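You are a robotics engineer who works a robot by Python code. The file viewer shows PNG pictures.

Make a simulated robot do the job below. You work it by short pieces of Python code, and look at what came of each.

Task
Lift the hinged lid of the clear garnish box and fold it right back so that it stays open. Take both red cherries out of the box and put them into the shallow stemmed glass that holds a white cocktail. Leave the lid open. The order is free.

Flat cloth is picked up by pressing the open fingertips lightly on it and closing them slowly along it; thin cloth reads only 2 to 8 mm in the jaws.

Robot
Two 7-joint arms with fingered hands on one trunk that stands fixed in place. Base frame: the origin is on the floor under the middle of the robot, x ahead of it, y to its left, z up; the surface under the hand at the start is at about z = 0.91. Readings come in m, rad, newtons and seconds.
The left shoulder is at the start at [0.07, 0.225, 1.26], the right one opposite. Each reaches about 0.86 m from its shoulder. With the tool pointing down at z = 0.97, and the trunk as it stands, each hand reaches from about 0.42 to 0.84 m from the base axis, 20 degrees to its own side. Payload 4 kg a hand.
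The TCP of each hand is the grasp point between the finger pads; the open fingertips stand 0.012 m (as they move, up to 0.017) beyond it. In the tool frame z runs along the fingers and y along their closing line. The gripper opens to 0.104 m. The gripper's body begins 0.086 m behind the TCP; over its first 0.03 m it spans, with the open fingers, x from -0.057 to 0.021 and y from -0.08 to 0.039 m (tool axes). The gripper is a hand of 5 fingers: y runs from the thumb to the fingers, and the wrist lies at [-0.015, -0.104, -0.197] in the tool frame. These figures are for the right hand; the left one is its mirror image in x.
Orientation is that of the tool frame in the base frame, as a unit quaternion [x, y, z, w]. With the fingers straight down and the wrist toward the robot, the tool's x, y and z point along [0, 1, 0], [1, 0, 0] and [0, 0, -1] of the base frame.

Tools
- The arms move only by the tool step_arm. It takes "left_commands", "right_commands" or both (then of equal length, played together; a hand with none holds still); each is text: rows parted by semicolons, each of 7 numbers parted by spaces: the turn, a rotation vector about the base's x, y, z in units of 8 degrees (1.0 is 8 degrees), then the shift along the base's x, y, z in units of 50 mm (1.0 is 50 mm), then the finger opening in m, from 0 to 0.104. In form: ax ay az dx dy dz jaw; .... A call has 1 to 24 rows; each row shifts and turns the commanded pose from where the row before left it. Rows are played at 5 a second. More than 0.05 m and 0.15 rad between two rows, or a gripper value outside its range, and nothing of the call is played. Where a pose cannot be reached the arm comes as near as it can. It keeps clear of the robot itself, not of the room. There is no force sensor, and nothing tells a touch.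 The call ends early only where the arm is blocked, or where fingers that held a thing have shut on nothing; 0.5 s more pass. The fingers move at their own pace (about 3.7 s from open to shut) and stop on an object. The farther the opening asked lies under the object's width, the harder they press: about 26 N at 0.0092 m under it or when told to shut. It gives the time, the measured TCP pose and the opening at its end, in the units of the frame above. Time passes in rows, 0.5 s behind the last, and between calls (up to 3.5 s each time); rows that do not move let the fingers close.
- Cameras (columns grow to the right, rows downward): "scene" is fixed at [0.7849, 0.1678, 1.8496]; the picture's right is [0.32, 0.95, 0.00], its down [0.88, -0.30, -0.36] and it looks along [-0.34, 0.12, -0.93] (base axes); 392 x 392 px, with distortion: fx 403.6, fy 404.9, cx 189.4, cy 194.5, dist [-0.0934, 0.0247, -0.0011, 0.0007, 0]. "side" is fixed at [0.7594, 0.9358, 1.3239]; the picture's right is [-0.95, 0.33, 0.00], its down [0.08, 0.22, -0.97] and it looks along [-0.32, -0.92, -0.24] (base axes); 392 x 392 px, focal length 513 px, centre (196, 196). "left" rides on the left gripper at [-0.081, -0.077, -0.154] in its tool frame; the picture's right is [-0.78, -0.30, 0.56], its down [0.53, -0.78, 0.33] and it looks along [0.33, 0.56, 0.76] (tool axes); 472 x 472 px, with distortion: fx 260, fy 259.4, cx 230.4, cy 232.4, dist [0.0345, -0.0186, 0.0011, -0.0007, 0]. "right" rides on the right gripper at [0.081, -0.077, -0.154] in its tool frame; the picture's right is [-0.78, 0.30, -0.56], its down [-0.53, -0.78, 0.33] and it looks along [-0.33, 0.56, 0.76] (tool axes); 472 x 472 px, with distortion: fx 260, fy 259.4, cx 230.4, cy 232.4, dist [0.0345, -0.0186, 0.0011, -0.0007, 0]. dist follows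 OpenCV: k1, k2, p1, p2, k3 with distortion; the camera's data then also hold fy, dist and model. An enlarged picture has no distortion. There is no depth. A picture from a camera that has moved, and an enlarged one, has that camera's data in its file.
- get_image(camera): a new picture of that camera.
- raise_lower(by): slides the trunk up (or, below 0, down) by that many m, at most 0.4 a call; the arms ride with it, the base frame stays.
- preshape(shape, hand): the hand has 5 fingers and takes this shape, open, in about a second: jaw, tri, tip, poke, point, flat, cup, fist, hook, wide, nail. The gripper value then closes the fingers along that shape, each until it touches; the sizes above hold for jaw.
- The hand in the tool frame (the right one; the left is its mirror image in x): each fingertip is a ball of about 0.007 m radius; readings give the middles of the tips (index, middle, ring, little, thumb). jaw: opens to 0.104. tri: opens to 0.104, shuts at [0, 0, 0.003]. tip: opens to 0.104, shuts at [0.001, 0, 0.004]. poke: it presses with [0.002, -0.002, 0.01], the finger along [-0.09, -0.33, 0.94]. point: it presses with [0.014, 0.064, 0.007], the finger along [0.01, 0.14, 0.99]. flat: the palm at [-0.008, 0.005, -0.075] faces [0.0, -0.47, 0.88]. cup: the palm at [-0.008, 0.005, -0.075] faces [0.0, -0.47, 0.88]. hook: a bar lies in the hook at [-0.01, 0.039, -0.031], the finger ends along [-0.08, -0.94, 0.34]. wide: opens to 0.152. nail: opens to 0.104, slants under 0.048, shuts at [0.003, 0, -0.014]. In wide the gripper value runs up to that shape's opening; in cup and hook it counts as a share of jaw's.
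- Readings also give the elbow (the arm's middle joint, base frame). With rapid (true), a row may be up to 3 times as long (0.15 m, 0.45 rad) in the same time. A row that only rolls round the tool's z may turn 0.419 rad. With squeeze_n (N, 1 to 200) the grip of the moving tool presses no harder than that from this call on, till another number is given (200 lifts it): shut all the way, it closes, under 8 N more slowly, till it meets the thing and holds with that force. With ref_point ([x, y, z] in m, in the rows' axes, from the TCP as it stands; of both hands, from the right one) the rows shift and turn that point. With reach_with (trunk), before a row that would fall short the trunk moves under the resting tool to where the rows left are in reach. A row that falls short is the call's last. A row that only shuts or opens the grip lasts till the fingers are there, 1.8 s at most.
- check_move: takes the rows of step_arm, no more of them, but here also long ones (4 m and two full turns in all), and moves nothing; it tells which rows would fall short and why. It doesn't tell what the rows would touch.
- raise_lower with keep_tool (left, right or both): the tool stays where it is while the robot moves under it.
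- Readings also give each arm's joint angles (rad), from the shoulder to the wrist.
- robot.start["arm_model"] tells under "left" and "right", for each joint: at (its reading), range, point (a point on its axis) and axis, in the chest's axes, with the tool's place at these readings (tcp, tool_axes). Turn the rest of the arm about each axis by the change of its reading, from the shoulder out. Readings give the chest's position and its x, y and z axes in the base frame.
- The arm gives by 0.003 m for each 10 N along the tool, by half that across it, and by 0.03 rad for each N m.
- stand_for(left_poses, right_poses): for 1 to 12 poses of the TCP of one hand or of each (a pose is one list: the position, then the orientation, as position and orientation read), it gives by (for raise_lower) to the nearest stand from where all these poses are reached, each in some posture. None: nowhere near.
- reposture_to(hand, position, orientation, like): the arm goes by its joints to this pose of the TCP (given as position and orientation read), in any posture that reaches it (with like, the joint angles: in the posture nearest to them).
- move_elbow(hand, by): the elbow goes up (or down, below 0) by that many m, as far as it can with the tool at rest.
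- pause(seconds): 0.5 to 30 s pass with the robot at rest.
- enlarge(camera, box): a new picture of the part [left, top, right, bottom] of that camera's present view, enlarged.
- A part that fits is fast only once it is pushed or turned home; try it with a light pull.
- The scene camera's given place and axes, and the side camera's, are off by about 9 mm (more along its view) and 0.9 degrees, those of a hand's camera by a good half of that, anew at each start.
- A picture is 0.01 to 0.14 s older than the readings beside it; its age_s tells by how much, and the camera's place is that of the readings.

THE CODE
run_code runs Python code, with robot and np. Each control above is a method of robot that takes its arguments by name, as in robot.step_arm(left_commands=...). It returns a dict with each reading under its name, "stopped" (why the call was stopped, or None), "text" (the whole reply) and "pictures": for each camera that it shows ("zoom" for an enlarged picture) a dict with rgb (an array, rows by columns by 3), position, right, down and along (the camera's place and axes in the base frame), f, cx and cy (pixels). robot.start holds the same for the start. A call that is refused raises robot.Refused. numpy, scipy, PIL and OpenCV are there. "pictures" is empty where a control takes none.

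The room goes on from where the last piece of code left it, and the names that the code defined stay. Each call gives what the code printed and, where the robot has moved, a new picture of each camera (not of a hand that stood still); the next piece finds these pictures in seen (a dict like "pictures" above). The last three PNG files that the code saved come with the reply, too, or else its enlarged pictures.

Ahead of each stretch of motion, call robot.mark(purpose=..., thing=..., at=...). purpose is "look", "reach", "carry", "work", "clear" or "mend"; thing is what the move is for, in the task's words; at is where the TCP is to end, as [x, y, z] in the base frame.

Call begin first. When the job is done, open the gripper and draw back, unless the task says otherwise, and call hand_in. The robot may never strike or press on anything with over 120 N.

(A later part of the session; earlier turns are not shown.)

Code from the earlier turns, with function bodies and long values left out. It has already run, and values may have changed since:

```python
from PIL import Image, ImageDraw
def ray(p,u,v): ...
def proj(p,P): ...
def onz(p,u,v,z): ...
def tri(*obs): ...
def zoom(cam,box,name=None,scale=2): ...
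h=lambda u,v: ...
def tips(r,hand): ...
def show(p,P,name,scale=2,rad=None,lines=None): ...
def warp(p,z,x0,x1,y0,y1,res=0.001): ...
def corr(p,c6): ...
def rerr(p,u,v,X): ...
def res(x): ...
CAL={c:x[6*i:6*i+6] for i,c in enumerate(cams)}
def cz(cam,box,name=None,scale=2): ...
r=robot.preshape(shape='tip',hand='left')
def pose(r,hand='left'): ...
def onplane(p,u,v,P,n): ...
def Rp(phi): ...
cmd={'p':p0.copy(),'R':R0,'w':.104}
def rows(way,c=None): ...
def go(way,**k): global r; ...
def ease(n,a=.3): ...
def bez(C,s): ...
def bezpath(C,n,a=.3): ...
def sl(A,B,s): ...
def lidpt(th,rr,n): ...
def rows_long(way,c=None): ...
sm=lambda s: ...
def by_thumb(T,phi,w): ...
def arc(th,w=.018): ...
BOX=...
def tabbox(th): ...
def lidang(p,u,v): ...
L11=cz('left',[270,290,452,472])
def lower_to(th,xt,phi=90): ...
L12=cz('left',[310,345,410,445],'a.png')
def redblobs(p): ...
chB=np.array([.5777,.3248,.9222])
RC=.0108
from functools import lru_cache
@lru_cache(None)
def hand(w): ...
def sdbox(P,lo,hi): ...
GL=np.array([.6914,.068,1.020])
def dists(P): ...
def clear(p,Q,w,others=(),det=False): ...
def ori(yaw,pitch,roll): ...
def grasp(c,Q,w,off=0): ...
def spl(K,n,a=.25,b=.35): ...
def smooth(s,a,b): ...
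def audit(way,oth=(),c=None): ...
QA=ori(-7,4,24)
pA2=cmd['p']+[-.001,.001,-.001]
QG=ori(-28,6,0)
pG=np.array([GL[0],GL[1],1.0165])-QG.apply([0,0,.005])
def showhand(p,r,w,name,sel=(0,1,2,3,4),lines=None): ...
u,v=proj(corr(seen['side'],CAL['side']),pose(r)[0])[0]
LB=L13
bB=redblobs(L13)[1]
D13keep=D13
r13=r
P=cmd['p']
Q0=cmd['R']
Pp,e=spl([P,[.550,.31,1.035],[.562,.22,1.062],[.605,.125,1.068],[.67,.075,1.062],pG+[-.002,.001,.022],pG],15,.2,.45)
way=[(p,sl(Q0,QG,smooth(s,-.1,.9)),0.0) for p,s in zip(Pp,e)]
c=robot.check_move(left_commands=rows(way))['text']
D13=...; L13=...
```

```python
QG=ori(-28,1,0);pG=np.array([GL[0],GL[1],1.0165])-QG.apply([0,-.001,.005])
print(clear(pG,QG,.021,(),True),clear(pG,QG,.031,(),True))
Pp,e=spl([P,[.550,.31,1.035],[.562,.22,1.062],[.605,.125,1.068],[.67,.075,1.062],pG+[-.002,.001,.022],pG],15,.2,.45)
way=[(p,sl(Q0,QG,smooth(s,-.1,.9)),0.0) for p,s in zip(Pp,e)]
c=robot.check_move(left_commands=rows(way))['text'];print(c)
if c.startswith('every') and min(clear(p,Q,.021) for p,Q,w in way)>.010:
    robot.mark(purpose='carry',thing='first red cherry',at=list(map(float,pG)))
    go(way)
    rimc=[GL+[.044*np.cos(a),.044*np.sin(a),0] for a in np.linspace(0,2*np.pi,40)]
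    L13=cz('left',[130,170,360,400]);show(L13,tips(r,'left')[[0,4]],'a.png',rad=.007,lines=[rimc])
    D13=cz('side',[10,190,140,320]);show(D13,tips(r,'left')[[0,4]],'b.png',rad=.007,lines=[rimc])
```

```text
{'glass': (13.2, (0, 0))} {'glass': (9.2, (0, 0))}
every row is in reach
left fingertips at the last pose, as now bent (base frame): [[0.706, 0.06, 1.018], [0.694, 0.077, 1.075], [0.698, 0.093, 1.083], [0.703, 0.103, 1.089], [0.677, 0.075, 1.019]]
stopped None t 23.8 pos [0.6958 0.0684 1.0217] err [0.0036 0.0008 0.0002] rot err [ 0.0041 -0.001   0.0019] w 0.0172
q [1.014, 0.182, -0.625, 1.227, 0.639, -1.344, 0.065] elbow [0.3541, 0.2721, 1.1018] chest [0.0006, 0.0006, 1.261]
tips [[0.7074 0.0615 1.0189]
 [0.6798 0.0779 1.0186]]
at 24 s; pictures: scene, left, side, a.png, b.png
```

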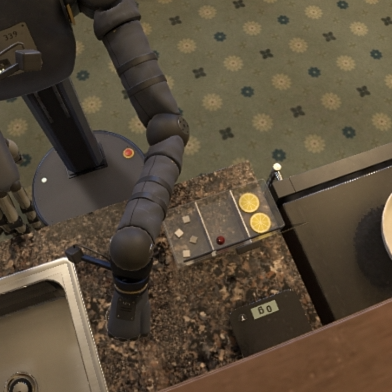

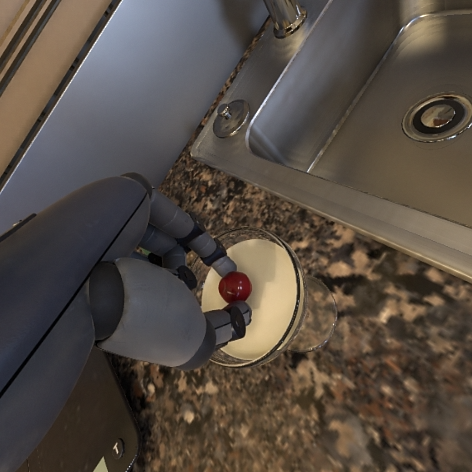

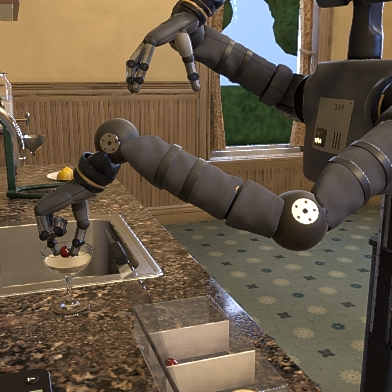

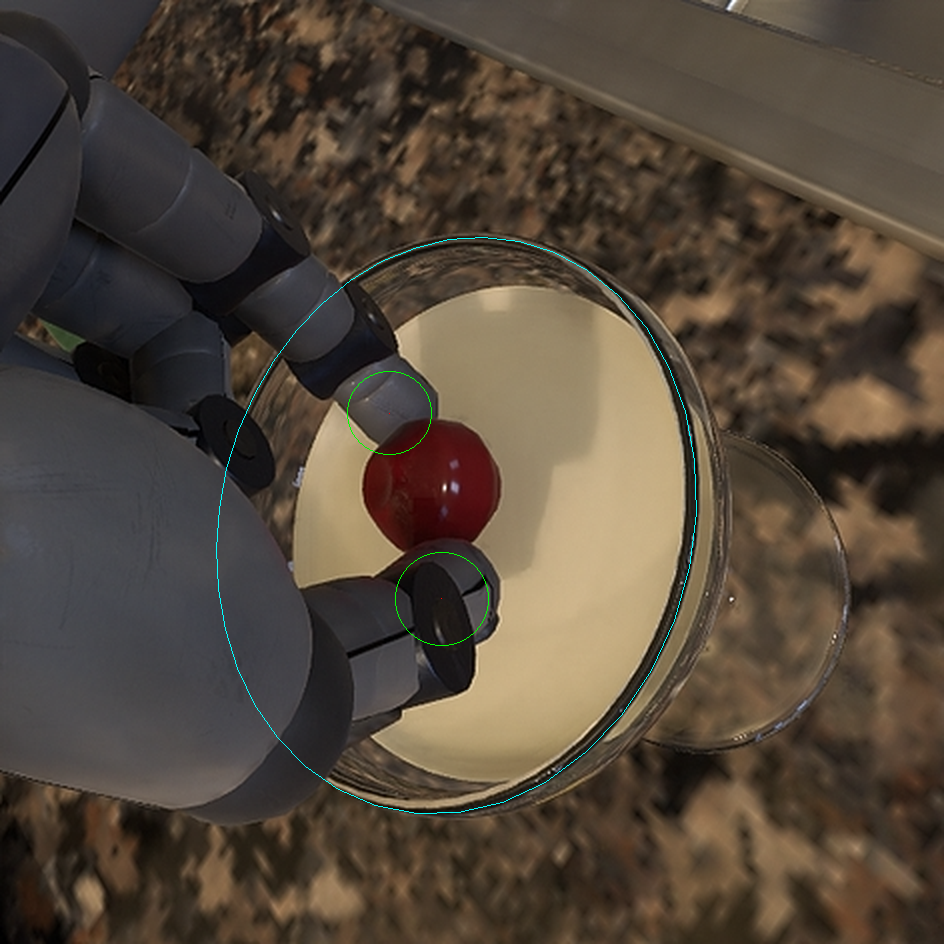

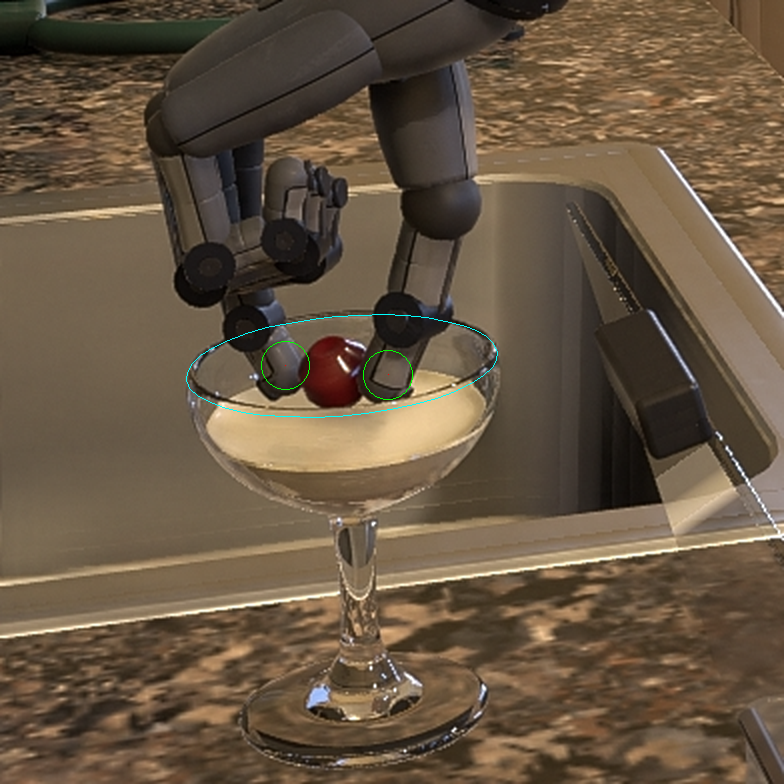

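```python
robot.mark(purpose='clear',thing='first red cherry',at=list(map(float,pG)))
p_=pG+[-.0015,0,-.002]
go([(p_,QG,.030),(p_,QG,.030),(p_,QG,.030)])
print(r['left_fingertips'])
L13=cz('left',[130,170,360,400]);show(L13,tips(r,'left')[[0,4]],'a.png',rad=.007,lines=[rimc])
D13=cz('side',[20,195,115,290]);showhand(D13,r,.030,'b.png')
S14=cz('scene',[190,200,260,270]);show(S14,[chB],'c.png',rad=RC,lines=BOX)
```

```text
stopped None t 24.9 pos [0.6914 0.0672 1.0197] err [ 0.0007 -0.0004  0.0002] rot err [0.003  0.0007 0.0018] w 0.029
q [1.004, 0.185, -0.627, 1.244, 0.635, -1.347, 0.072] elbow [0.3543, 0.273, 1.0986] chest [0.0006, 0.0006, 1.261]
tips [[0.7113 0.0574 1.0161]
 [0.6713 0.0792 1.0166]]
[[0.0006, 0.0221, 0.0039], [0.0085, -0.0028, -0.0501], [0.0249, -0.0056, -0.0578], [0.0363, -0.0067, -0.0641], [0.0012, -0.0234, 0.0027]]
at 25 s; pictures: scene, left, side, a.png, b.png, c.png
```

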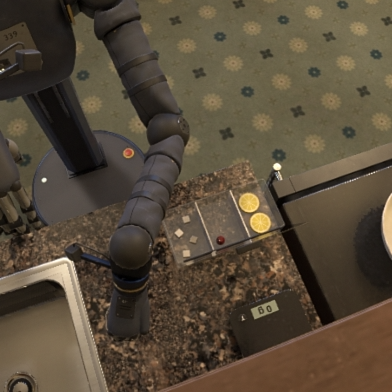

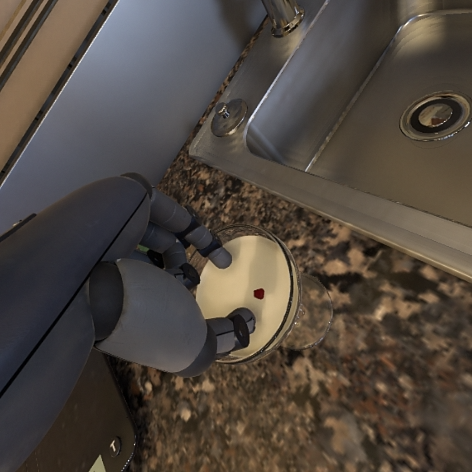

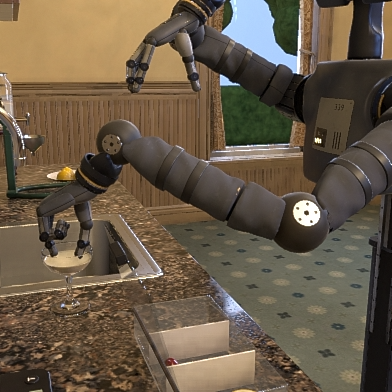

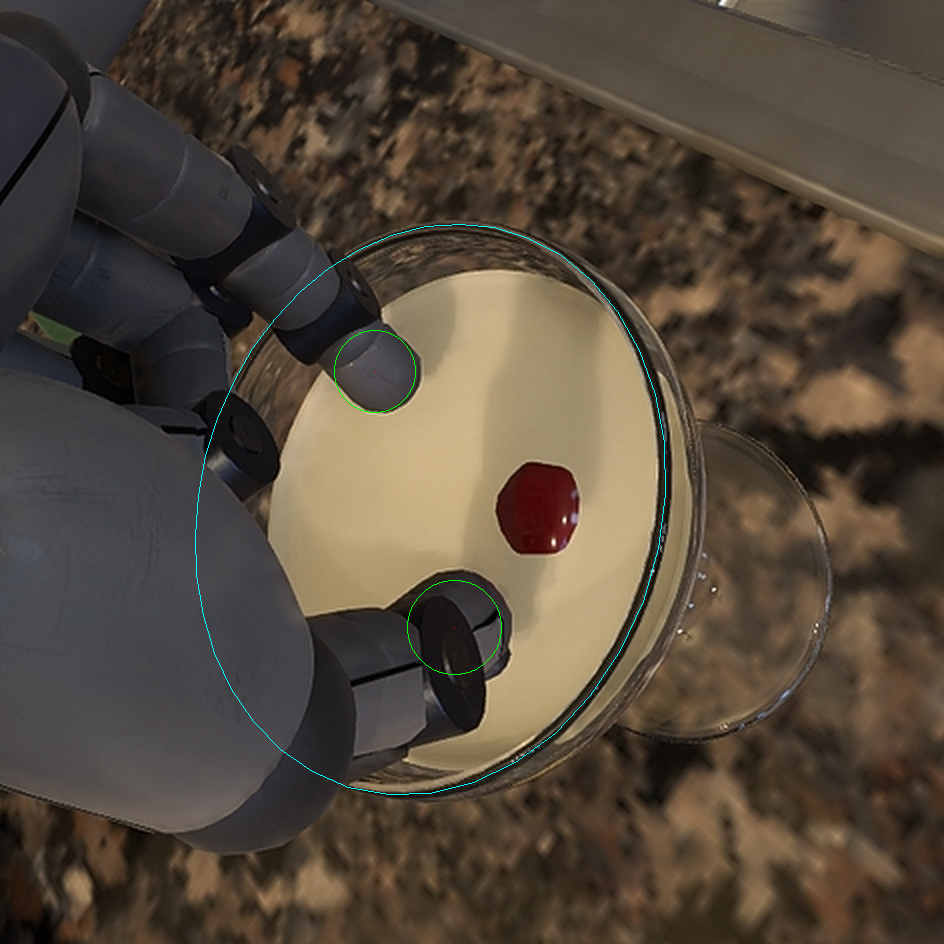

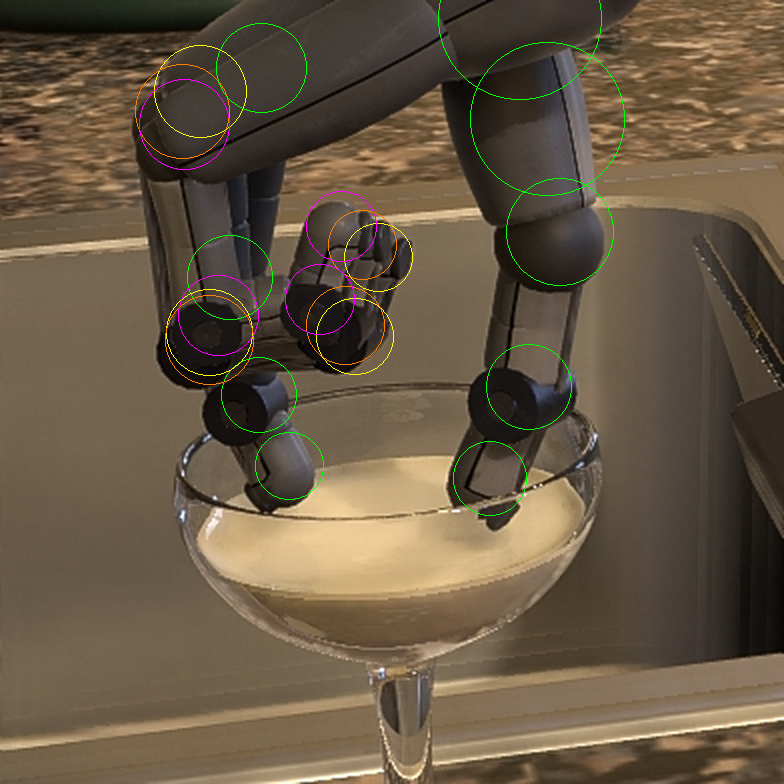

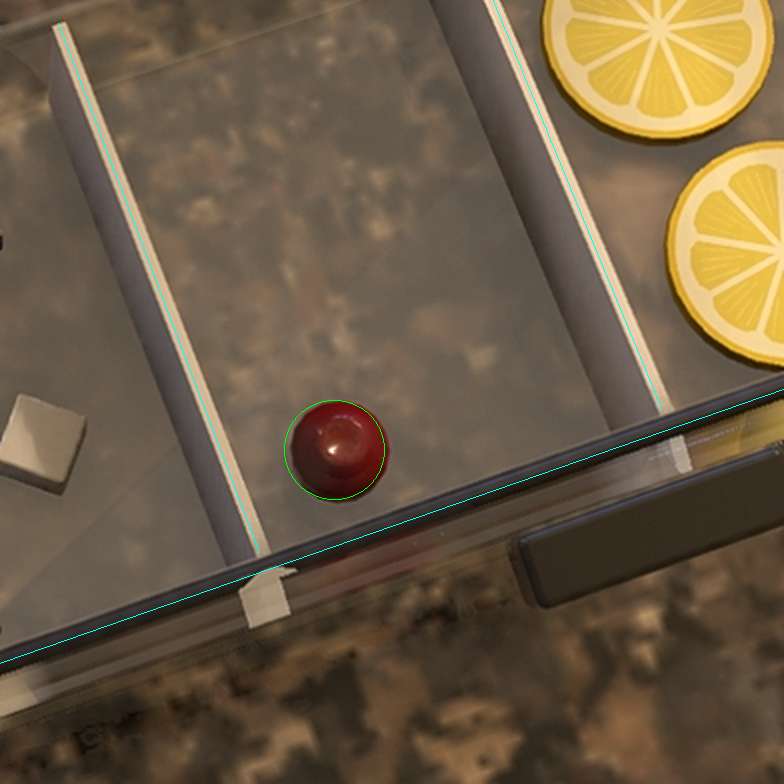

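```python
pc,Rc=pose(r13)
tl_=lambda uv,xx:Rc.inv().apply(onplane(D13keep,*h(*uv),pc+Rc.apply([xx,0,0]),Rc.apply([1,0,0]))-pc)
c0=tl_((412,622),0);print('cherry',c0)
for k,uv,xx in [('iT',(320,622),0),('iN',(290,665),0),('iD',(285,540),.006),('iDback',(227,545),-.008),('iPback',(183,405),-.014),('tT',(510,618),0),('tN',(545,660),0),('tI',(562,500),.007),('tM',(613,300),-.004),('mP',(268,428),.0225),('rP',(328,408),.041),('lP',(398,358),.056),('lD',(496,315),.048),('lM',(345,125),.045),('rM',(275,125),.029),('mM',(235,138),.01)]:
    print(k,tl_(uv,xx)-c0)
# walls relative to cherry B, from the hand camera
for nm,p,uvs,cb in [('LB',LB,[(600,385),(700,262),(850,82)],(853,219)),('L11',L11,[(165,348),(478,208),(0,420)],(444,349)),('L12',L12,[(0,262),(595,14)],(507,308))]:
    cc=onz(p,*h(*cb),.9228);print(nm,cc,[onz(p,*h(*uv),.9125)-cc for uv in uvs])
print('d1 inner top',[onz(L11,*h(*uv),.9612)-onz(L11,*h(444,349),.9228) for uv in[(476,163),(700,530)]],[onz(L12,*h(*uv),.9612)-onz(L12,*h(507,308),.9228) for uv in[(594,0),(943,585)]])
print('scene',onz(S14,*h(339,452),.9228),[onz(S14,*h(*uv),.9612) for uv in[(270,552),(65,23),(660,410),(487,2)]])
```

```text
cherry [-0.     -0.003   0.0044]
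iT [-0.      0.0161  0.    ]
iN [-0.      0.0211  0.0073]
iD [ 0.006   0.0233 -0.0145]
iDback [-0.008   0.0317 -0.0121]
iPback [-0.014   0.0395 -0.0357]
tT [-0.     -0.0172 -0.0007]
tN [-0.     -0.0236  0.0065]
tI [ 0.007  -0.0247 -0.0217]
tM [-0.004  -0.0354 -0.0555]
mP [ 0.0225  0.0286 -0.0347]
rP [ 0.041   0.0211 -0.0395]
lP [ 0.056   0.0119 -0.0486]
lD [ 0.048  -0.0053 -0.0552]
lM [ 0.045   0.0199 -0.0855]
rM [ 0.029   0.0295 -0.0852]
mM [ 0.01    0.0341 -0.0828]
LB [0.5781 0.3235 0.9228] [array([ 0.0229,  0.0594, -0.0103]), array([ 0.023 ,  0.03  , -0.0103]), array([ 0.0227, -0.0089, -0.0103])]
L11 [0.5776 0.3242 0.9228] [array([ 0.0211,  0.0583, -0.0103]), array([ 0.0216, -0.0188, -0.0103]), array([ 0.0212,  0.1045, -0.0103])]
L12 [0.5767 0.324  0.9228] [array([ 0.0213,  0.0518, -0.0103]), array([ 0.0214, -0.0215, -0.0103])]
d1 inner top [array([ 0.0241, -0.0284,  0.0384]), array([-0.0368, -0.0289,  0.0384])] [array([ 0.0202, -0.0276,  0.0384]), array([-0.0269, -0.0277,  0.0384])]
scene [0.5785 0.3254 0.9228] [array([0.6021, 0.2979, 0.9612]), array([0.4786, 0.2973, 0.9612]), array([0.6008, 0.3855, 0.9612]), array([0.5042, 0.3851, 0.9612])]
at 25 s; pictures: none, as the robot has not moved
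```

```python
chB=np.array([.5782,.3250,.9226])
@lru_cache(None)
def hand(w):
    f=lambda a,b,c:np.interp(w,[.0172,.049,.103],[a,b,c])
    it,tt=f(.0152,.032,.0584),f(-.0182,-.0328,-.0592)
    ch=[[((0,it+.0035,.009),.003),((-.0003,it,.004),.007),((-.002,f(.0222,.0375,.051),-.0105),.0078),((-.006,f(.030,.0416,.044),-.035),.0085),((-.011,.029,-.081),.0095)],
    [((0,tt-.004,.008),.003),((0,tt,.0035),.0077),((-.002,f(-.026,-.040,-.0527),-.0175),.0087),((-.004,f(-.0362,-.0434,-.042),-.0512),.011),((-.006,-.034,-.075),.0145),((-.008,-.03,-.096),.015)],
    [((.0085,-.003,-.049),.007),((.009,.001,-.031),.0078),((.014,.030,-.030),.0087),((.010,.033,-.080),.0095)],
    [((.0246,-.0065,-.057),.007),((.027,-.004,-.040),.0078),((.033,.022,-.035),.0087),((.029,.028,-.081),.0095)],
    [((.0364,-.0075,-.064),.007),((.041,-.005,-.049),.007),((.049,.012,-.045),.008),((.045,.019,-.082),.009)]]
    for xx in(-.008,.012,.03,.044): ch.append([((xx,.015,-.09),.012),((xx*.8+.003,-.05,-.128),.016)])
    ch.append([((.015,-.06,-.145),.036),((.015,-.104,-.197),.04)])
    ch.append([((-.081,-.077,-.154),.022),((.0,-.085,-.17),.015)])
    Ps=[];rs=[];ids=[]
    for i,c in enumerate(ch):
        for j,((a,ra),(b,rb)) in enumerate(zip(c,c[1:])):
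            for t in np.linspace(0,1,9): Ps.append(np.array(a)*(1-t)+np.array(b)*t);rs.append(ra*(1-t)+rb*t);ids.append((i,j,round(t,2)))
    return np.array(Ps),np.array(rs),ids
from scipy.optimize import minimize
def cfg(v):
    Q=ori(*v[:3]);return chB-Q.apply(np.array([0,-.001,.0038])+np.array(v[3:6])/1000),Q
def allc(p,Q,w):
    Ps,rs,_=hand(w);P=p+Q.apply(Ps);D=dists(P)
    return np.concatenate([D[k]-rs for k in('d1','d2','far','near','lid')]+[P[:,2]-rs-.9125+.001])*1000
for w,oy in((.020,0.01),(.026,1.5)):
  for ecc in(1,3,4.5):
    for v0 in([50,0,-20],[65,-12,-15],[35,12,-15],[-35,18,10]):
        f=lambda v:np.log(np.exp(-np.minimum(allc(*cfg(v),w),30)*4).sum())/4
        s=minimize(f,np.array(v0+[0,0,0.]),method='SLSQP',bounds=[(-90,90),(-30,30),(-40,40),(-6,6),(-oy,oy),(-6,6)],constraints=[{'type':'ineq','fun':lambda v:ecc**2-v[3]**2-v[5]**2}],options={'maxiter':80,'eps':.02})
        p,Q=cfg(s.x);print(w,ecc,np.round(s.x,1),round(allc(p,Q,w).min(),1),{k:v for k,v in clear(p,Q,w,(),True).items()})
```

```text
0.02 1 [ 61.7  -8.9 -16.5  -0.2  -0.    1. ] 0.4 {'d1': (0.4, (1, 2)), 'd2': (0.5, (3, 2)), 'far': (1.2, (0, 2)), 'lid': (4.5, (0, 3))}
0.02 1 [ 61.7  -8.9 -16.5  -0.2  -0.    1. ] 0.4 {'d1': (0.4, (1, 2)), 'd2': (0.5, (3, 2)), 'far': (1.2, (0, 2)), 'lid': (4.5, (0, 3))}
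0.02 1 [ 36.7  13.2 -16.   -0.2   0.    1. ] -0.8 {'d1': (-0.8, (1, 2)), 'd2': (-0.8, (4, 2)), 'far': (-0.3, (0, 2)), 'lid': (2.0, (0, 2))}
0.02 1 [-40.1  19.1  14.3  -0.3  -0.    1. ] -2.1 {'d1': (-2.0, (0, 2)), 'far': (-2.0, (2, 1)), 'lid': (-1.3, (3, 1))}
0.02 3 [ 66.6 -12.2 -13.6  -0.2  -0.    3. ] 1.3 {'d1': (1.3, (1, 2)), 'd2': (1.4, (3, 2)), 'far': (2.1, (0, 2)), 'lid': (4.9, (0, 3))}
0.02 3 [ 66.7 -12.2 -13.7  -0.2  -0.    3. ] 1.3 {'d1': (1.3, (1, 2)), 'd2': (1.4, (3, 2)), 'far': (2.1, (0, 2)), 'lid': (4.9, (0, 3))}
0.02 3 [ 30.4  17.4 -12.9  -0.5   0.    3. ] -0.0 {'d1': (-0.0, (1, 2)), 'd2': (0.0, (4, 1)), 'far': (0.2, (0, 1)), 'lid': (2.8, (0, 2))}
0.02 3 [-23.3  19.7  17.1  -0.9  -0.    2.9] -0.4 {'d1': (-0.2, (0, 2)), 'far': (-0.3, (2, 1)), 'lid': (0.9, (2, 1))}
0.02 4.5 [ 68.8 -13.6 -11.7  -0.8  -0.    4.4] 1.9 {'d1': (1.9, (1, 2)), 'd2': (2.1, (2, 2)), 'far': (2.7, (0, 3)), 'lid': (5.2, (0, 3))}
0.02 4.5 [ 68.8 -13.5 -11.8  -0.9  -0.    4.4] 1.9 {'d1': (1.9, (1, 2)), 'd2': (2.1, (2, 2)), 'far': (2.7, (0, 3)), 'lid': (5.2, (0, 3))}
0.02 4.5 [ 28.2  18.9 -11.9  -0.8   0.    4.4] 0.9 {'d1': (0.9, (1, 2)), 'd2': (0.9, (4, 1)), 'far': (0.9, (0, 1)), 'lid': (3.8, (0, 2))}
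0.02 4.5 [-28.8  20.1  15.1  -1.2  -0.    4.3] 0.8 {'d1': (1.0, (0, 2)), 'far': (0.9, (2, 1)), 'lid': (1.7, (2, 1))}
0.026 1 [ 63.   -9.1 -16.4  -0.2  -1.5   1. ] -0.5 {'d1': (-0.4, (1, 2)), 'd2': (-0.5, (3, 2)), 'far': (0.3, (0, 2)), 'lid': (3.9, (0, 3))}
0.026 1 [ 63.   -9.1 -16.4  -0.2  -1.5   1. ] -0.5 {'d1': (-0.4, (1, 2)), 'd2': (-0.5, (3, 2)), 'far': (0.3, (0, 2)), 'lid': (3.9, (0, 3))}
0.026 1 [ 38.5  11.3 -18.2  -0.3   1.5   0.9] -1.5 {'d1': (-1.4, (1, 2)), 'd2': (-1.5, (4, 2)), 'far': (-0.8, (0, 1)), 'lid': (1.8, (0, 2))}
0.026 1 [-23.3  17.3  17.4  -0.3   1.5   1. ] -2.7 {'d1': (-2.6, (0, 2)), 'far': (-2.7, (2, 1)), 'lid': (-0.7, (2, 1))}
0.026 3 [ 66.6 -11.7 -13.6  -0.6  -1.5   2.9] 0.4 {'d1': (0.4, (1, 2)), 'd2': (0.4, (3, 2)), 'far': (1.0, (0, 2)), 'lid': (4.0, (0, 3))}
0.026 3 [ 66.6 -11.7 -13.6  -0.6  -1.5   2.9] 0.4 {'d1': (0.4, (1, 2)), 'd2': (0.4, (3, 2)), 'far': (1.0, (0, 2)), 'lid': (4.0, (0, 3))}
0.026 3 [ 33.3  15.8 -16.1  -0.1   1.5   3. ] -0.9 {'d1': (-0.9, (1, 2)), 'd2': (-0.8, (4, 1)), 'far': (-0.5, (0, 1)), 'lid': (2.6, (0, 2))}
0.026 3 [-35.8  19.6  13.3  -0.7  -0.5   2.9] -1.2 {'d1': (-1.1, (0, 2)), 'far': (-1.1, (2, 1)), 'lid': (0.0, (2, 1))}
0.026 4.5 [ 68.7 -13.1 -11.8  -1.1  -1.5   4.4] 1.0 {'d1': (1.0, (1, 2)), 'd2': (1.1, (2, 2)), 'far': (1.6, (0, 2)), 'lid': (4.3, (0, 3))}
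0.026 4.5 [ 68.7 -13.1 -11.8  -1.1  -1.5   4.4] 1.0 {'d1': (1.0, (1, 2)), 'd2': (1.1, (2, 2)), 'far': (1.6, (0, 2)), 'lid': (4.3, (0, 3))}
0.026 4.5 [ 30.   17.6 -13.3  -1.    1.5   4.4] -0.2 {'d1': (-0.2, (1, 2)), 'd2': (-0.1, (4, 1)), 'far': (-0.1, (0, 1)), 'lid': (3.0, (0, 2))}
0.026 4.5 [-32.5  18.5  13.8  -1.1   1.5   4.4] 0.0 {'d1': (0.2, (0, 2)), 'far': (0.1, (2, 1)), 'lid': (1.3, (2, 1))}
at 25 s; pictures: none, as the robot has not moved
```

```python
def wallc(p,Q,w):
    Ps,rs,_=hand(round(float(w),4));P=p+Q.apply(Ps);D=dists(P)
    return np.concatenate([D[k]-rs for k in('d1','d2','far','near','lid')])*1000,(P[:,2]-rs).min()
def itip(w): return np.array([-.0003,np.interp(w,[.0172,.049,.103],[.0152,.032,.0584]),.004])
def by_index(I,o,w):
    Q=ori(*o);return np.array(I)-Q.apply(itip(w)),Q,w
soft=lambda c:np.log(np.exp(-np.minimum(c,30)*2).sum())/2
for psi in(25,35,45):
  for dz in(.006,.009):
    hd=np.sqrt(.0198**2-dz**2);I=chB+[hd*np.cos(np.radians(psi)),-hd*np.sin(np.radians(psi)),dz]
    for w in(.06,.075):
        s=minimize(lambda v:soft(wallc(*by_index(I,v,w))[0]),[-10,4,0],method='SLSQP',constraints=[{'type':'ineq','fun':lambda v:(wallc(*by_index(I,v,w))[1]-.9145)*1000}],options={'eps':.02})
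        print(psi,dz,w,np.round(s.x,1),clear(*by_index(I,s.x,w),(),True))
for psi in(25,35,45):
  for dd in(.010,.015,.020):
    c=chB+dd*np.array([-np.cos(np.radians(psi)),np.sin(np.radians(psi)),0])
    g=lambda v:(c+[0,0,.002]-ori(*v).apply([0,.001,.0038]),ori(*v),.027)
    for v0 in([-20,6,15],[10,6,-5]):
        s=minimize(lambda v:soft(wallc(*g(v))[0]),v0,method='SLSQP',constraints=[{'type':'ineq','fun':lambda v:(wallc(*g(v))[1]-.9135)*1000}],options={'eps':.02})
        print('grasp',psi,dd,np.round(s.x,1),clear(*g(s.x),(),True))
```

```text
25 0.006 0.06 [-45.8   5.3  16.1] {'d1': (-0.2, (0, 2)), 'd2': (5.5, (1, 1)), 'far': (-1.5, (0, 0)), 'lid': (-0.7, (3, 1))}
25 0.006 0.075 [-40.4  -4.4  12.6] {'d1': (1.1, (0, 2)), 'd2': (1.1, (1, 0)), 'far': (-1.5, (0, 0)), 'lid': (0.3, (3, 1))}
25 0.009 0.06 [-48.    5.4  16.7] {'d1': (1.4, (0, 2)), 'd2': (2.7, (1, 1)), 'far': (-0.4, (0, 0)), 'lid': (0.6, (3, 1))}
25 0.009 0.075 [-39.4  -5.2  12.5] {'d1': (2.1, (0, 2)), 'd2': (1.9, (1, 0)), 'far': (-0.4, (0, 0)), 'lid': (2.2, (3, 1))}
35 0.006 0.06 [-34.6   5.2   7.9] {'d1': (-0.1, (0, 2)), 'far': (0.1, (0, 1)), 'lid': (1.6, (3, 1))}
35 0.006 0.075 [-40.5   0.3   9.1] {'d1': (1.8, (0, 2)), 'd2': (3.7, (1, 0)), 'far': (0.1, (0, 0)), 'lid': (2.1, (3, 1))}
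35 0.009 0.06 [-41.3   7.4  10.3] {'d1': (1.6, (0, 2)), 'd2': (10.7, (1, 1)), 'far': (1.2, (0, 0)), 'lid': (2.0, (3, 1))}
35 0.009 0.075 [-39.9  -0.4   7.9] {'d1': (3.5, (0, 2)), 'd2': (3.7, (1, 0)), 'far': (1.2, (0, 0)), 'lid': (3.1, (3, 1))}
45 0.006 0.06 [-28.2   5.1   0.6] {'d1': (1.1, (0, 2)), 'd2': (13.3, (4, 1)), 'far': (1.0, (0, 1)), 'lid': (3.9, (3, 1))}
45 0.006 0.075 [-33.8   4.3   0.8] {'d1': (4.1, (0, 2)), 'd2': (10.9, (4, 1)), 'far': (2.3, (0, 0)), 'lid': (5.9, (3, 1))}
45 0.009 0.06 [-30.8   7.3   1.6] {'d1': (2.7, (0, 2)), 'd2': (14.4, (4, 1)), 'far': (2.5, (0, 1)), 'lid': (5.0, (3, 1))}
45 0.009 0.075 [-36.8   5.1   2.6] {'d1': (5.1, (0, 2)), 'd2': (9.9, (1, 1)), 'far': (3.1, (0, 0)), 'lid': (6.3, (3, 1))}
grasp 25 0.01 [-13.4   8.6  18.3] {'d1': (0.4, (0, 2)), 'far': (-0.2, (2, 1)), 'lid': (2.1, (2, 1))}
grasp 25 0.01 [33.1  8.3 -7.8] {'d1': (0.9, (1, 2)), 'd2': (0.9, (4, 1)), 'far': (1.0, (0, 2)), 'lid': (3.0, (0, 2))}
grasp 25 0.015 [-12.1   8.5  15.8] {'d1': (4.5, (0, 2)), 'far': (3.8, (2, 1)), 'lid': (6.2, (2, 1))}
grasp 25 0.015 [28.5  8.2 -3.8] {'d1': (3.2, (1, 2)), 'd2': (3.1, (4, 1)), 'far': (3.0, (0, 2)), 'lid': (5.1, (0, 2))}
grasp 25 0.02 [-11.    8.4  13.3] {'d1': (8.7, (0, 2)), 'far': (7.9, (2, 1)), 'lid': (10.3, (2, 1))}
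grasp 25 0.02 [-11.    8.4  13.3] {'d1': (8.7, (0, 2)), 'far': (7.9, (2, 1)), 'lid': (10.3, (2, 1))}
grasp 35 0.01 [-15.    8.7  20.2] {'d1': (-0.0, (0, 2)), 'far': (-0.6, (2, 1)), 'lid': (1.7, (2, 1))}
grasp 35 0.01 [35.9  8.3 -7.8] {'d1': (0.6, (1, 2)), 'd2': (0.7, (4, 1)), 'far': (0.8, (0, 2)), 'lid': (2.8, (0, 2))}
grasp 35 0.015 [-14.1   8.7  19. ] {'d1': (3.9, (0, 2)), 'far': (3.2, (2, 1)), 'lid': (5.5, (2, 1))}
grasp 35 0.015 [33.1  8.2 -4. ] {'d1': (2.7, (1, 2)), 'd2': (2.7, (4, 1)), 'far': (2.7, (0, 2)), 'lid': (4.7, (0, 2))}
grasp 35 0.02 [-13.3   8.6  17.6] {'d1': (7.7, (0, 3)), 'far': (7.0, (2, 1)), 'lid': (9.3, (2, 1))}
grasp 35 0.02 [-13.3   8.6  17.6] {'d1': (7.7, (0, 3)), 'far': (7.0, (2, 1)), 'lid': (9.3, (2, 1))}
grasp 45 0.01 [-18.8   8.8  21.2] {'d1': (-0.6, (0, 2)), 'far': (-1.1, (2, 1)), 'lid': (1.2, (2, 1))}
grasp 45 0.01 [38.9  8.3 -8.1] {'d1': (0.3, (1, 2)), 'd2': (0.4, (4, 1)), 'far': (0.6, (0, 2)), 'lid': (2.6, (0, 2))}
grasp 45 0.015 [-19.8   8.7  20.4] {'d1': (2.9, (0, 2)), 'far': (2.3, (2, 1)), 'lid': (4.7, (2, 1))}
grasp 45 0.015 [37.8  8.2 -4.4] {'d1': (2.0, (1, 2)), 'd2': (2.3, (3, 1)), 'far': (2.2, (0, 2)), 'lid': (4.2, (0, 2))}
grasp 45 0.02 [-21.4   8.7  19.5] {'d1': (6.4, (0, 3)), 'far': (5.8, (2, 1)), 'lid': (8.1, (2, 1))}
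grasp 45 0.02 [-21.2   8.7  19.5] {'d1': (6.4, (0, 3)), 'far': (5.8, (2, 1)), 'lid': (8.1, (2, 1))}
at 25 s; pictures: none, as the robot has not moved
```

```python
for psi in(44,48,52):
  for dz in(.003,.005,.007):
    hd=np.sqrt(.020**2-dz**2);I=chB+[hd*np.cos(np.radians(psi)),-hd*np.sin(np.radians(psi)),dz]
    for w in(.078,.086,.094):
        s=minimize(lambda v:soft(wallc(*by_index(I,v,w))[0]),[-28,2,0],method='SLSQP',constraints=[{'type':'ineq','fun':lambda v:(wallc(*by_index(I,v,w))[1]-.9150)*1000}],options={'eps':.02})
        print(psi,dz,w,np.round(s.x,1),clear(*by_index(I,s.x,w),(),True))
```

```text
44 0.003 0.078 [-33.3   2.1   0.6] {'d1': (3.4, (0, 2)), 'd2': (9.7, (4, 1)), 'far': (1.4, (0, 0)), 'lid': (5.5, (3, 1))}
44 0.003 0.086 [-33.8  -0.1  -2.5] {'d1': (6.2, (0, 2)), 'd2': (6.6, (4, 1)), 'far': (1.4, (0, 0)), 'lid': (5.5, (3, 2))}
44 0.003 0.094 [-33.6  -5.8  -2.3] {'d1': (5.9, (0, 2)), 'd2': (5.3, (1, 0)), 'far': (1.4, (0, 0)), 'lid': (6.0, (3, 2))}
44 0.005 0.078 [-34.4   3.3   0.8] {'d1': (4.3, (0, 2)), 'd2': (10.3, (4, 1)), 'far': (1.7, (0, 0)), 'lid': (5.6, (3, 1))}
44 0.005 0.086 [-34.2  -0.6  -1.5] {'d1': (6.0, (0, 2)), 'd2': (8.0, (1, 0)), 'far': (1.7, (0, 0)), 'lid': (5.9, (3, 1))}
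44 0.005 0.094 [-33.4  -5.2  -3.6] {'d1': (7.2, (0, 2)), 'd2': (5.1, (1, 0)), 'far': (1.7, (0, 0)), 'lid': (6.4, (3, 1))}
44 0.007 0.078 [-35.7   3.    2.1] {'d1': (4.3, (0, 2)), 'd2': (10.1, (1, 0)), 'far': (2.1, (0, 0)), 'lid': (5.6, (3, 1))}
44 0.007 0.086 [-35.8  -2.9   1.6] {'d1': (4.5, (0, 2)), 'd2': (5.4, (1, 0)), 'far': (2.1, (0, 0)), 'lid': (5.7, (3, 1))}
44 0.007 0.094 [-33.1  -5.5  -3.8] {'d1': (7.7, (0, 2)), 'd2': (5.2, (1, 0)), 'far': (2.1, (0, 0)), 'lid': (7.2, (3, 1))}
48 0.003 0.078 [-31.4   2.1  -2.6] {'d1': (3.9, (0, 2)), 'd2': (7.1, (4, 1)), 'far': (2.4, (0, 0)), 'lid': (6.1, (3, 2))}
48 0.003 0.086 [-34.    0.4  -2.8] {'d1': (5.5, (0, 2)), 'd2': (6.5, (4, 1)), 'far': (2.4, (0, 0)), 'lid': (6.4, (3, 2))}
48 0.003 0.094 [-33.6  -4.9  -3.6] {'d1': (6.0, (0, 2)), 'd2': (6.1, (1, 0)), 'far': (2.4, (0, 0)), 'lid': (6.8, (3, 2))}
48 0.005 0.078 [-32.9   3.3  -1.9] {'d1': (4.6, (0, 2)), 'd2': (8.0, (4, 1)), 'far': (2.6, (0, 0)), 'lid': (6.7, (3, 2))}
48 0.005 0.086 [-34.1   0.9  -3.6] {'d1': (6.4, (0, 0)), 'd2': (6.5, (4, 1)), 'far': (2.6, (0, 0)), 'lid': (6.8, (3, 2))}
48 0.005 0.094 [-33.4  -4.9  -4.2] {'d1': (6.4, (0, 0)), 'd2': (6.1, (1, 0)), 'far': (2.6, (0, 0)), 'lid': (7.4, (3, 2))}
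48 0.007 0.078 [-34.    4.5  -1.5] {'d1': (5.4, (0, 2)), 'd2': (8.7, (4, 1)), 'far': (3.1, (0, 0)), 'lid': (7.0, (3, 1))}
48 0.007 0.086 [-34.3   0.8  -3.4] {'d1': (6.9, (0, 0)), 'd2': (8.2, (4, 1)), 'far': (3.1, (0, 0)), 'lid': (7.3, (3, 1))}
48 0.007 0.094 [-33.   -5.3  -4.2] {'d1': (6.9, (0, 0)), 'd2': (6.2, (1, 0)), 'far': (3.1, (0, 0)), 'near': (14.4, (1, 0)), 'lid': (8.1, (3, 1))}
52 0.003 0.078 [-29.9   2.1  -5.3] {'d1': (4.4, (0, 2)), 'd2': (4.8, (4, 1)), 'far': (3.4, (0, 0)), 'lid': (7.2, (3, 2))}
52 0.003 0.086 [-34.3   1.3  -3.5] {'d1': (5.2, (0, 0)), 'd2': (5.6, (4, 1)), 'far': (3.4, (0, 0)), 'lid': (7.3, (3, 2))}
52 0.003 0.094 [-33.4  -3.7  -5.3] {'d1': (5.2, (0, 0)), 'd2': (6.2, (4, 1)), 'far': (3.4, (0, 0)), 'near': (14.3, (1, 0)), 'lid': (7.7, (3, 2))}
52 0.005 0.078 [-31.2   3.3  -4.8] {'d1': (5.0, (0, 2)), 'd2': (5.5, (4, 1)), 'far': (3.7, (0, 0)), 'lid': (7.4, (3, 2))}
52 0.005 0.086 [-34.3   1.4  -4. ] {'d1': (5.5, (0, 0)), 'd2': (6.2, (4, 1)), 'far': (3.7, (0, 0)), 'lid': (7.7, (3, 2))}
52 0.005 0.094 [-33.2  -3.7  -6. ] {'d1': (5.5, (0, 0)), 'd2': (6.8, (4, 1)), 'far': (3.7, (0, 0)), 'near': (13.8, (1, 0)), 'lid': (8.2, (3, 2))}
52 0.007 0.078 [-32.5   4.5  -4.2] {'d1': (5.8, (0, 2)), 'd2': (6.3, (4, 1)), 'far': (4.1, (0, 0)), 'lid': (8.1, (3, 2))}
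52 0.007 0.086 [-34.2   1.6  -4.4] {'d1': (6.0, (0, 0)), 'd2': (6.8, (4, 1)), 'far': (4.1, (0, 0)), 'lid': (8.3, (3, 1))}
52 0.007 0.094 [-32.7  -3.7  -6.8] {'d1': (6.0, (0, 0)), 'd2': (7.5, (1, 0)), 'far': (4.1, (0, 0)), 'near': (12.9, (1, 0)), 'lid': (9.1, (3, 2))}
at 25 s; pictures: none, as the robot has not moved
```

```python
oE=(-34,1.5,-3);wE=.084;psi=np.radians(50);dz=.005;hd=np.sqrt(.020**2-dz**2)
IE=chB+[hd*np.cos(psi),-hd*np.sin(psi),dz]
pE,QE,_=by_index(IE,oE,wE);print(pE,clear(pE,QE,wE,[chB],True))
pH=pE+[-.003,.001,.018]
P=cmd['p'];Q0=cmd['R']
Pp,e=spl([P,P+[-.001,0,.025],[.665,.078,1.066],[.60,.125,1.07],[.552,.22,1.06],[.541,.31,1.03],pH+[-.002,0,.042],pH],19,.2,.45)
way=[(p,sl(Q0,QE,smooth(s,.1,.8)),float(.030+(wE-.030)*np.clip((s-.07)/.78,0,1))) for p,s in zip(Pp,e)]
audit(way,[chB])
c=robot.check_move(left_commands=rows(way))['text'];print(c)
if c.startswith('every') and min(clear(p,Q,w) for p,Q,w in way)>.005:
    robot.mark(purpose='reach',thing='second red cherry',at=list(map(float,pE)))
    go(way,squeeze_n=8)
    print(r['left_fingertips'])
    L14=cz('left',[170,170,290,290]);showhand(L14,r,.084,'a.png',sel=(0,),lines=BOX)
    S14=cz('scene',[195,195,265,265]);showhand(S14,r,.084,'b.png',sel=(0,),lines=BOX)
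    D14=cz('side',[130,282,240,392]);showhand(D14,r,.084,'c.png',sel=(0,1),lines=BOX)
```

```text
[0.5501 0.3381 0.9303] {'d1': (5.6, (0, 2)), 'd2': (7.3, (4, 1)), 'far': (3.2, (0, 0)), 'lid': (7.2, (3, 2)), 'ch0': (2.2, (0, 0))}
[0.6907 0.0676 1.0241] w 0.030 8.0 {'glass': (9.4, (1, 1))}
[0.6902 0.0676 1.0377] w 0.030 10.7 {'glass': (13.9, (1, 0))}
[0.6815 0.0707 1.0572] w 0.032 15.3 {}
[0.6552 0.0832 1.0672] w 0.037 28.0 {}
[0.6264 0.1015 1.0693] w 0.042 37.9 {}
[0.6008 0.1241 1.07  ] w 0.047 36.8 {}
[0.5807 0.1518 1.0687] w 0.053 22.8 {}
[0.5647 0.1818 1.0655] w 0.058 22.9 {}
[0.5534 0.2138 1.061 ] w 0.064 30.9 {}
[0.5473 0.2469 1.0546] w 0.069 34.1 {}
[0.543  0.2788 1.0451] w 0.074 35.2 {}
[0.5411 0.3059 1.0326] w 0.079 32.1 {}
[0.5423 0.3259 1.0162] w 0.083 25.1 {}
[0.5445 0.3377 0.9979] w 0.084 17.8 {}
[0.5458 0.3391 0.9801] w 0.084 10.7 {'d1': (13.5, (0, 0)), 'd2': (14.8, (1, 0)), 'far': (10.7, (0, 0)), 'lid': (11.9, (0, 0))}
[0.5465 0.3391 0.9662] w 0.084 6.8 {'d1': (7.2, (0, 0)), 'd2': (9.8, (1, 0)), 'far': (6.8, (0, 0)), 'lid': (9.3, (0, 0))}
[0.5469 0.3391 0.9562] w 0.084 6.4 {'d1': (7.0, (0, 0)), 'd2': (9.8, (1, 0)), 'far': (6.4, (0, 0)), 'lid': (10.6, (0, 1))}
[0.5471 0.3391 0.9503] w 0.084 6.2 {'d1': (7.0, (0, 0)), 'd2': (9.8, (1, 0)), 'far': (6.2, (0, 0)), 'lid': (11.4, (0, 1)), 'ch0': (12.2, (0, 0))}
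[0.5471 0.3391 0.9483] w 0.084 6.2 {'d1': (7.0, (0, 0)), 'd2': (9.8, (1, 0)), 'far': (6.2, (0, 0)), 'lid': (11.6, (0, 2)), 'ch0': (10.7, (0, 0))}
every row is in reach
left fingertips at the last pose, as now bent (base frame): [[0.566, 0.326, 0.945], [0.55, 0.35, 0.996], [0.557, 0.366, 1.003], [0.562, 0.376, 1.008], [0.529, 0.351, 0.945]]
stopped None t 29.7 pos [0.5498 0.3397 0.9478] err [ 0.0027  0.0006 -0.0005] rot err [ 0.0033 -0.0027 -0.0019] w 0.0825
q [0.384, 0.771, -0.124, 1.656, 1.134, -1.325, -0.403] elbow [0.1766, 0.456, 1.0434] chest [0.0005, 0.0008, 1.261]
tips [[0.5905 0.3121 0.9455]
 [0.5084 0.3678 0.9433]]
[[0.0001, 0.0491, 0.0036], [0.0076, -0.0022, -0.0481], [0.025, -0.0077, -0.0562], [0.0368, -0.0084, -0.0618], [0.0002, -0.0501, 0.0032]]
at 30 s; pictures: scene, left, side, a.png, b.png, c.png
```

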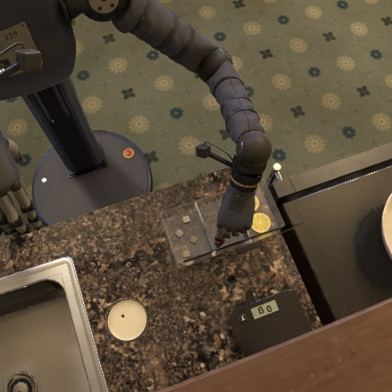

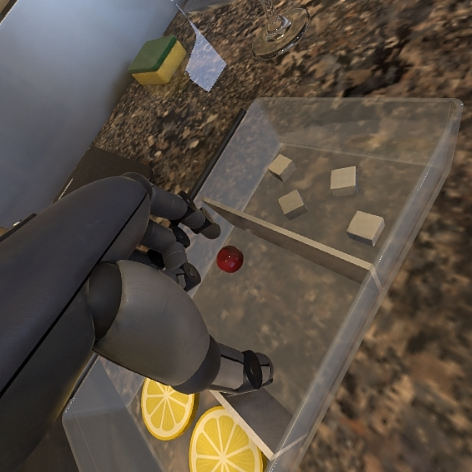

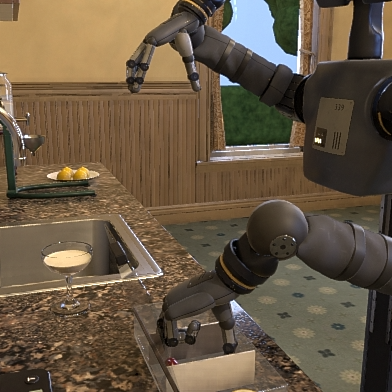

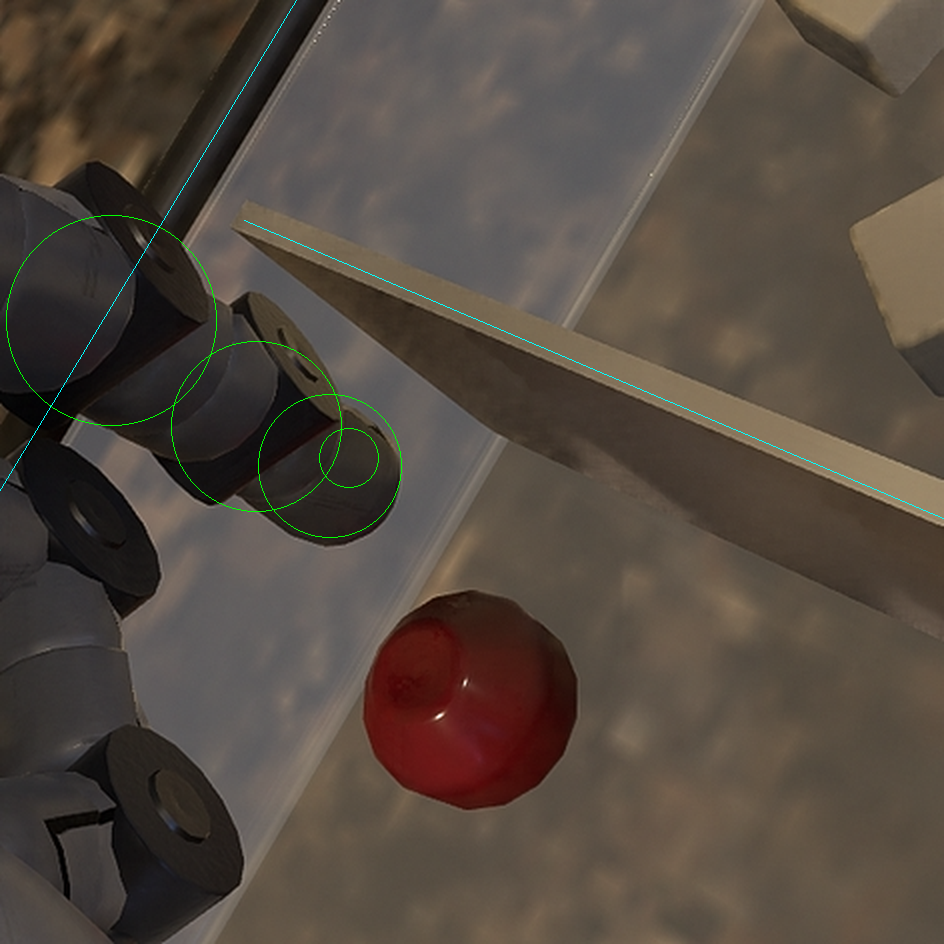

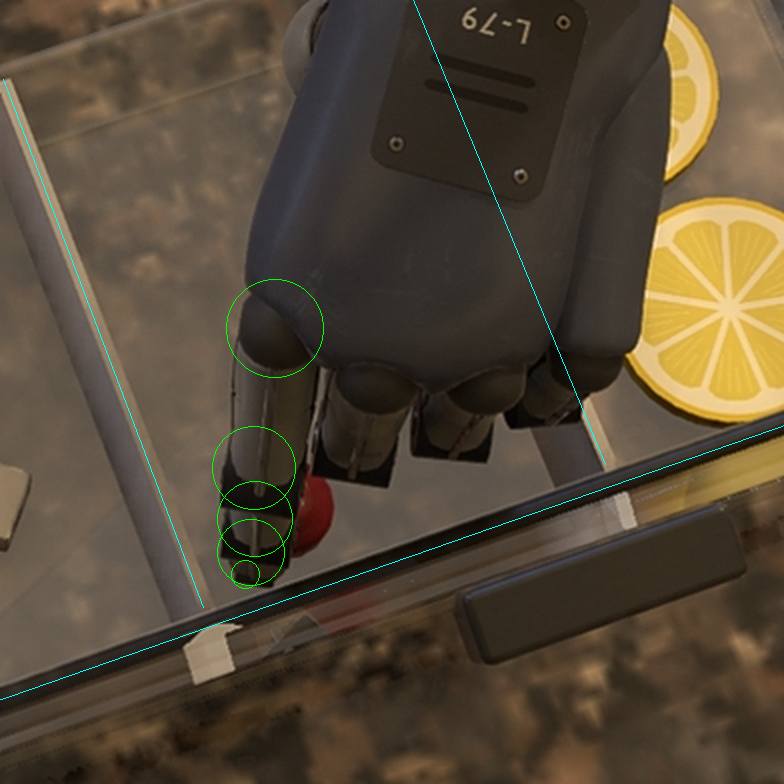

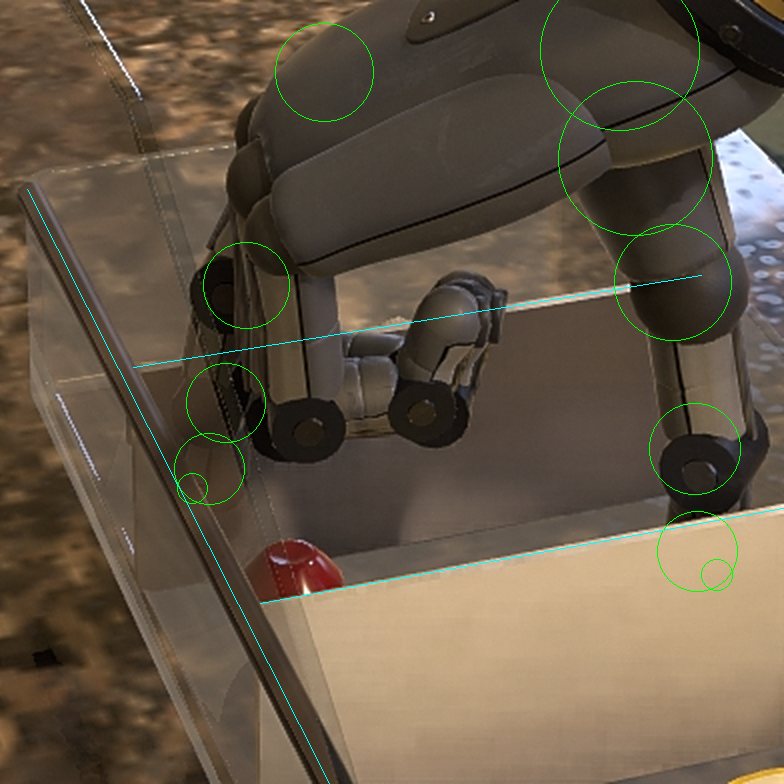

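```python
pc,Rc=pose(r)
cb=onz(L14,*h(470,699),.9226);print('cherry by hand cam',cb)
it=onplane(L14,*h(329,473),pc+Rc.apply([0,0,.004]),Rc.apply([0,0,1]));print('index',it,Rc.inv().apply(it-pc),'rel',it-cb,'wanted',IE-chB)
print('corner top',onz(L14,*h(232,228),.9612),'corner floor',onz(L14,*h(505,438),.9125))
print('index by scene',onz(S14,*h(256,556),.944)-onz(S14,*h(*(proj(S14,[.5785,.3254,.9228])[0]*2+.5)),.9228))
print('cmd index',cmd['p']+cmd['R'].apply(itip(.084))-chB)
```

```text
cherry by hand cam [0.578  0.3245 0.9226]
index [0.5899 0.3124 0.9451] [0.0001 0.0485 0.004 ] rel [ 0.012  -0.0121  0.0225] wanted [ 0.0124 -0.0148  0.005 ]
corner top [0.6024 0.2969 0.9612] corner floor [0.6    0.2971 0.9125]
index by scene [ 0.0126 -0.0128  0.0212]
cmd index [ 0.0094 -0.0138  0.023 ]
at 30 s; pictures: none, as the robot has not moved
```

```python
P=cmd['p'];T=pE+[-.0013,-.0008,.0005]
way=[(np.r_[P[:2]+(T-P)[:2]*a,P[2]+(T-P)[2]*b],QE,wE) for a,b in((.5,.2),(.9,.55),(1,.87),(1,1))]
go(way)
def look():
    global L14
    L14=cz('left',[170,190,290,310]);showhand(L14,r,round(r['left_gripper_width'],3),'a.png',sel=(0,),lines=BOX)
    pc,Rc=pose(r)
    b=redblobs(L14)[0];cb=onz(L14,b[0],b[1],.9226);it=pc+Rc.apply(itip(r['left_gripper_width']))
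    print('blob',b,'cherry',cb,'index',it,'rel',it-cb)
    return cb
cb=look()
S14=cz('scene',[195,195,265,265]);showhand(S14,r,.084,'b.png',sel=(),lines=BOX)
```

```text
stopped None t 30.8 pos [0.5516 0.3368 0.9309] err [ 0.0028 -0.0005  0.0001] rot err [ 0.0033 -0.0027 -0.0019] w 0.0825
q [0.37, 0.752, -0.138, 1.634, 1.119, -1.292, -0.424] elbow [0.1765, 0.4485, 1.0416] chest [0.0005, 0.0007, 1.261]
tips [[0.5923 0.3092 0.9286]
 [0.5102 0.3649 0.9264]]
blob (187.67595747927368, 265.2174185782344, np.float64(55.938764163411356)) cherry [0.5782 0.3249 0.9226] index [0.5915 0.3092 0.9282] rel [ 0.0133 -0.0156  0.0056]
at 31 s; pictures: scene, left, side, a.png, b.png
```

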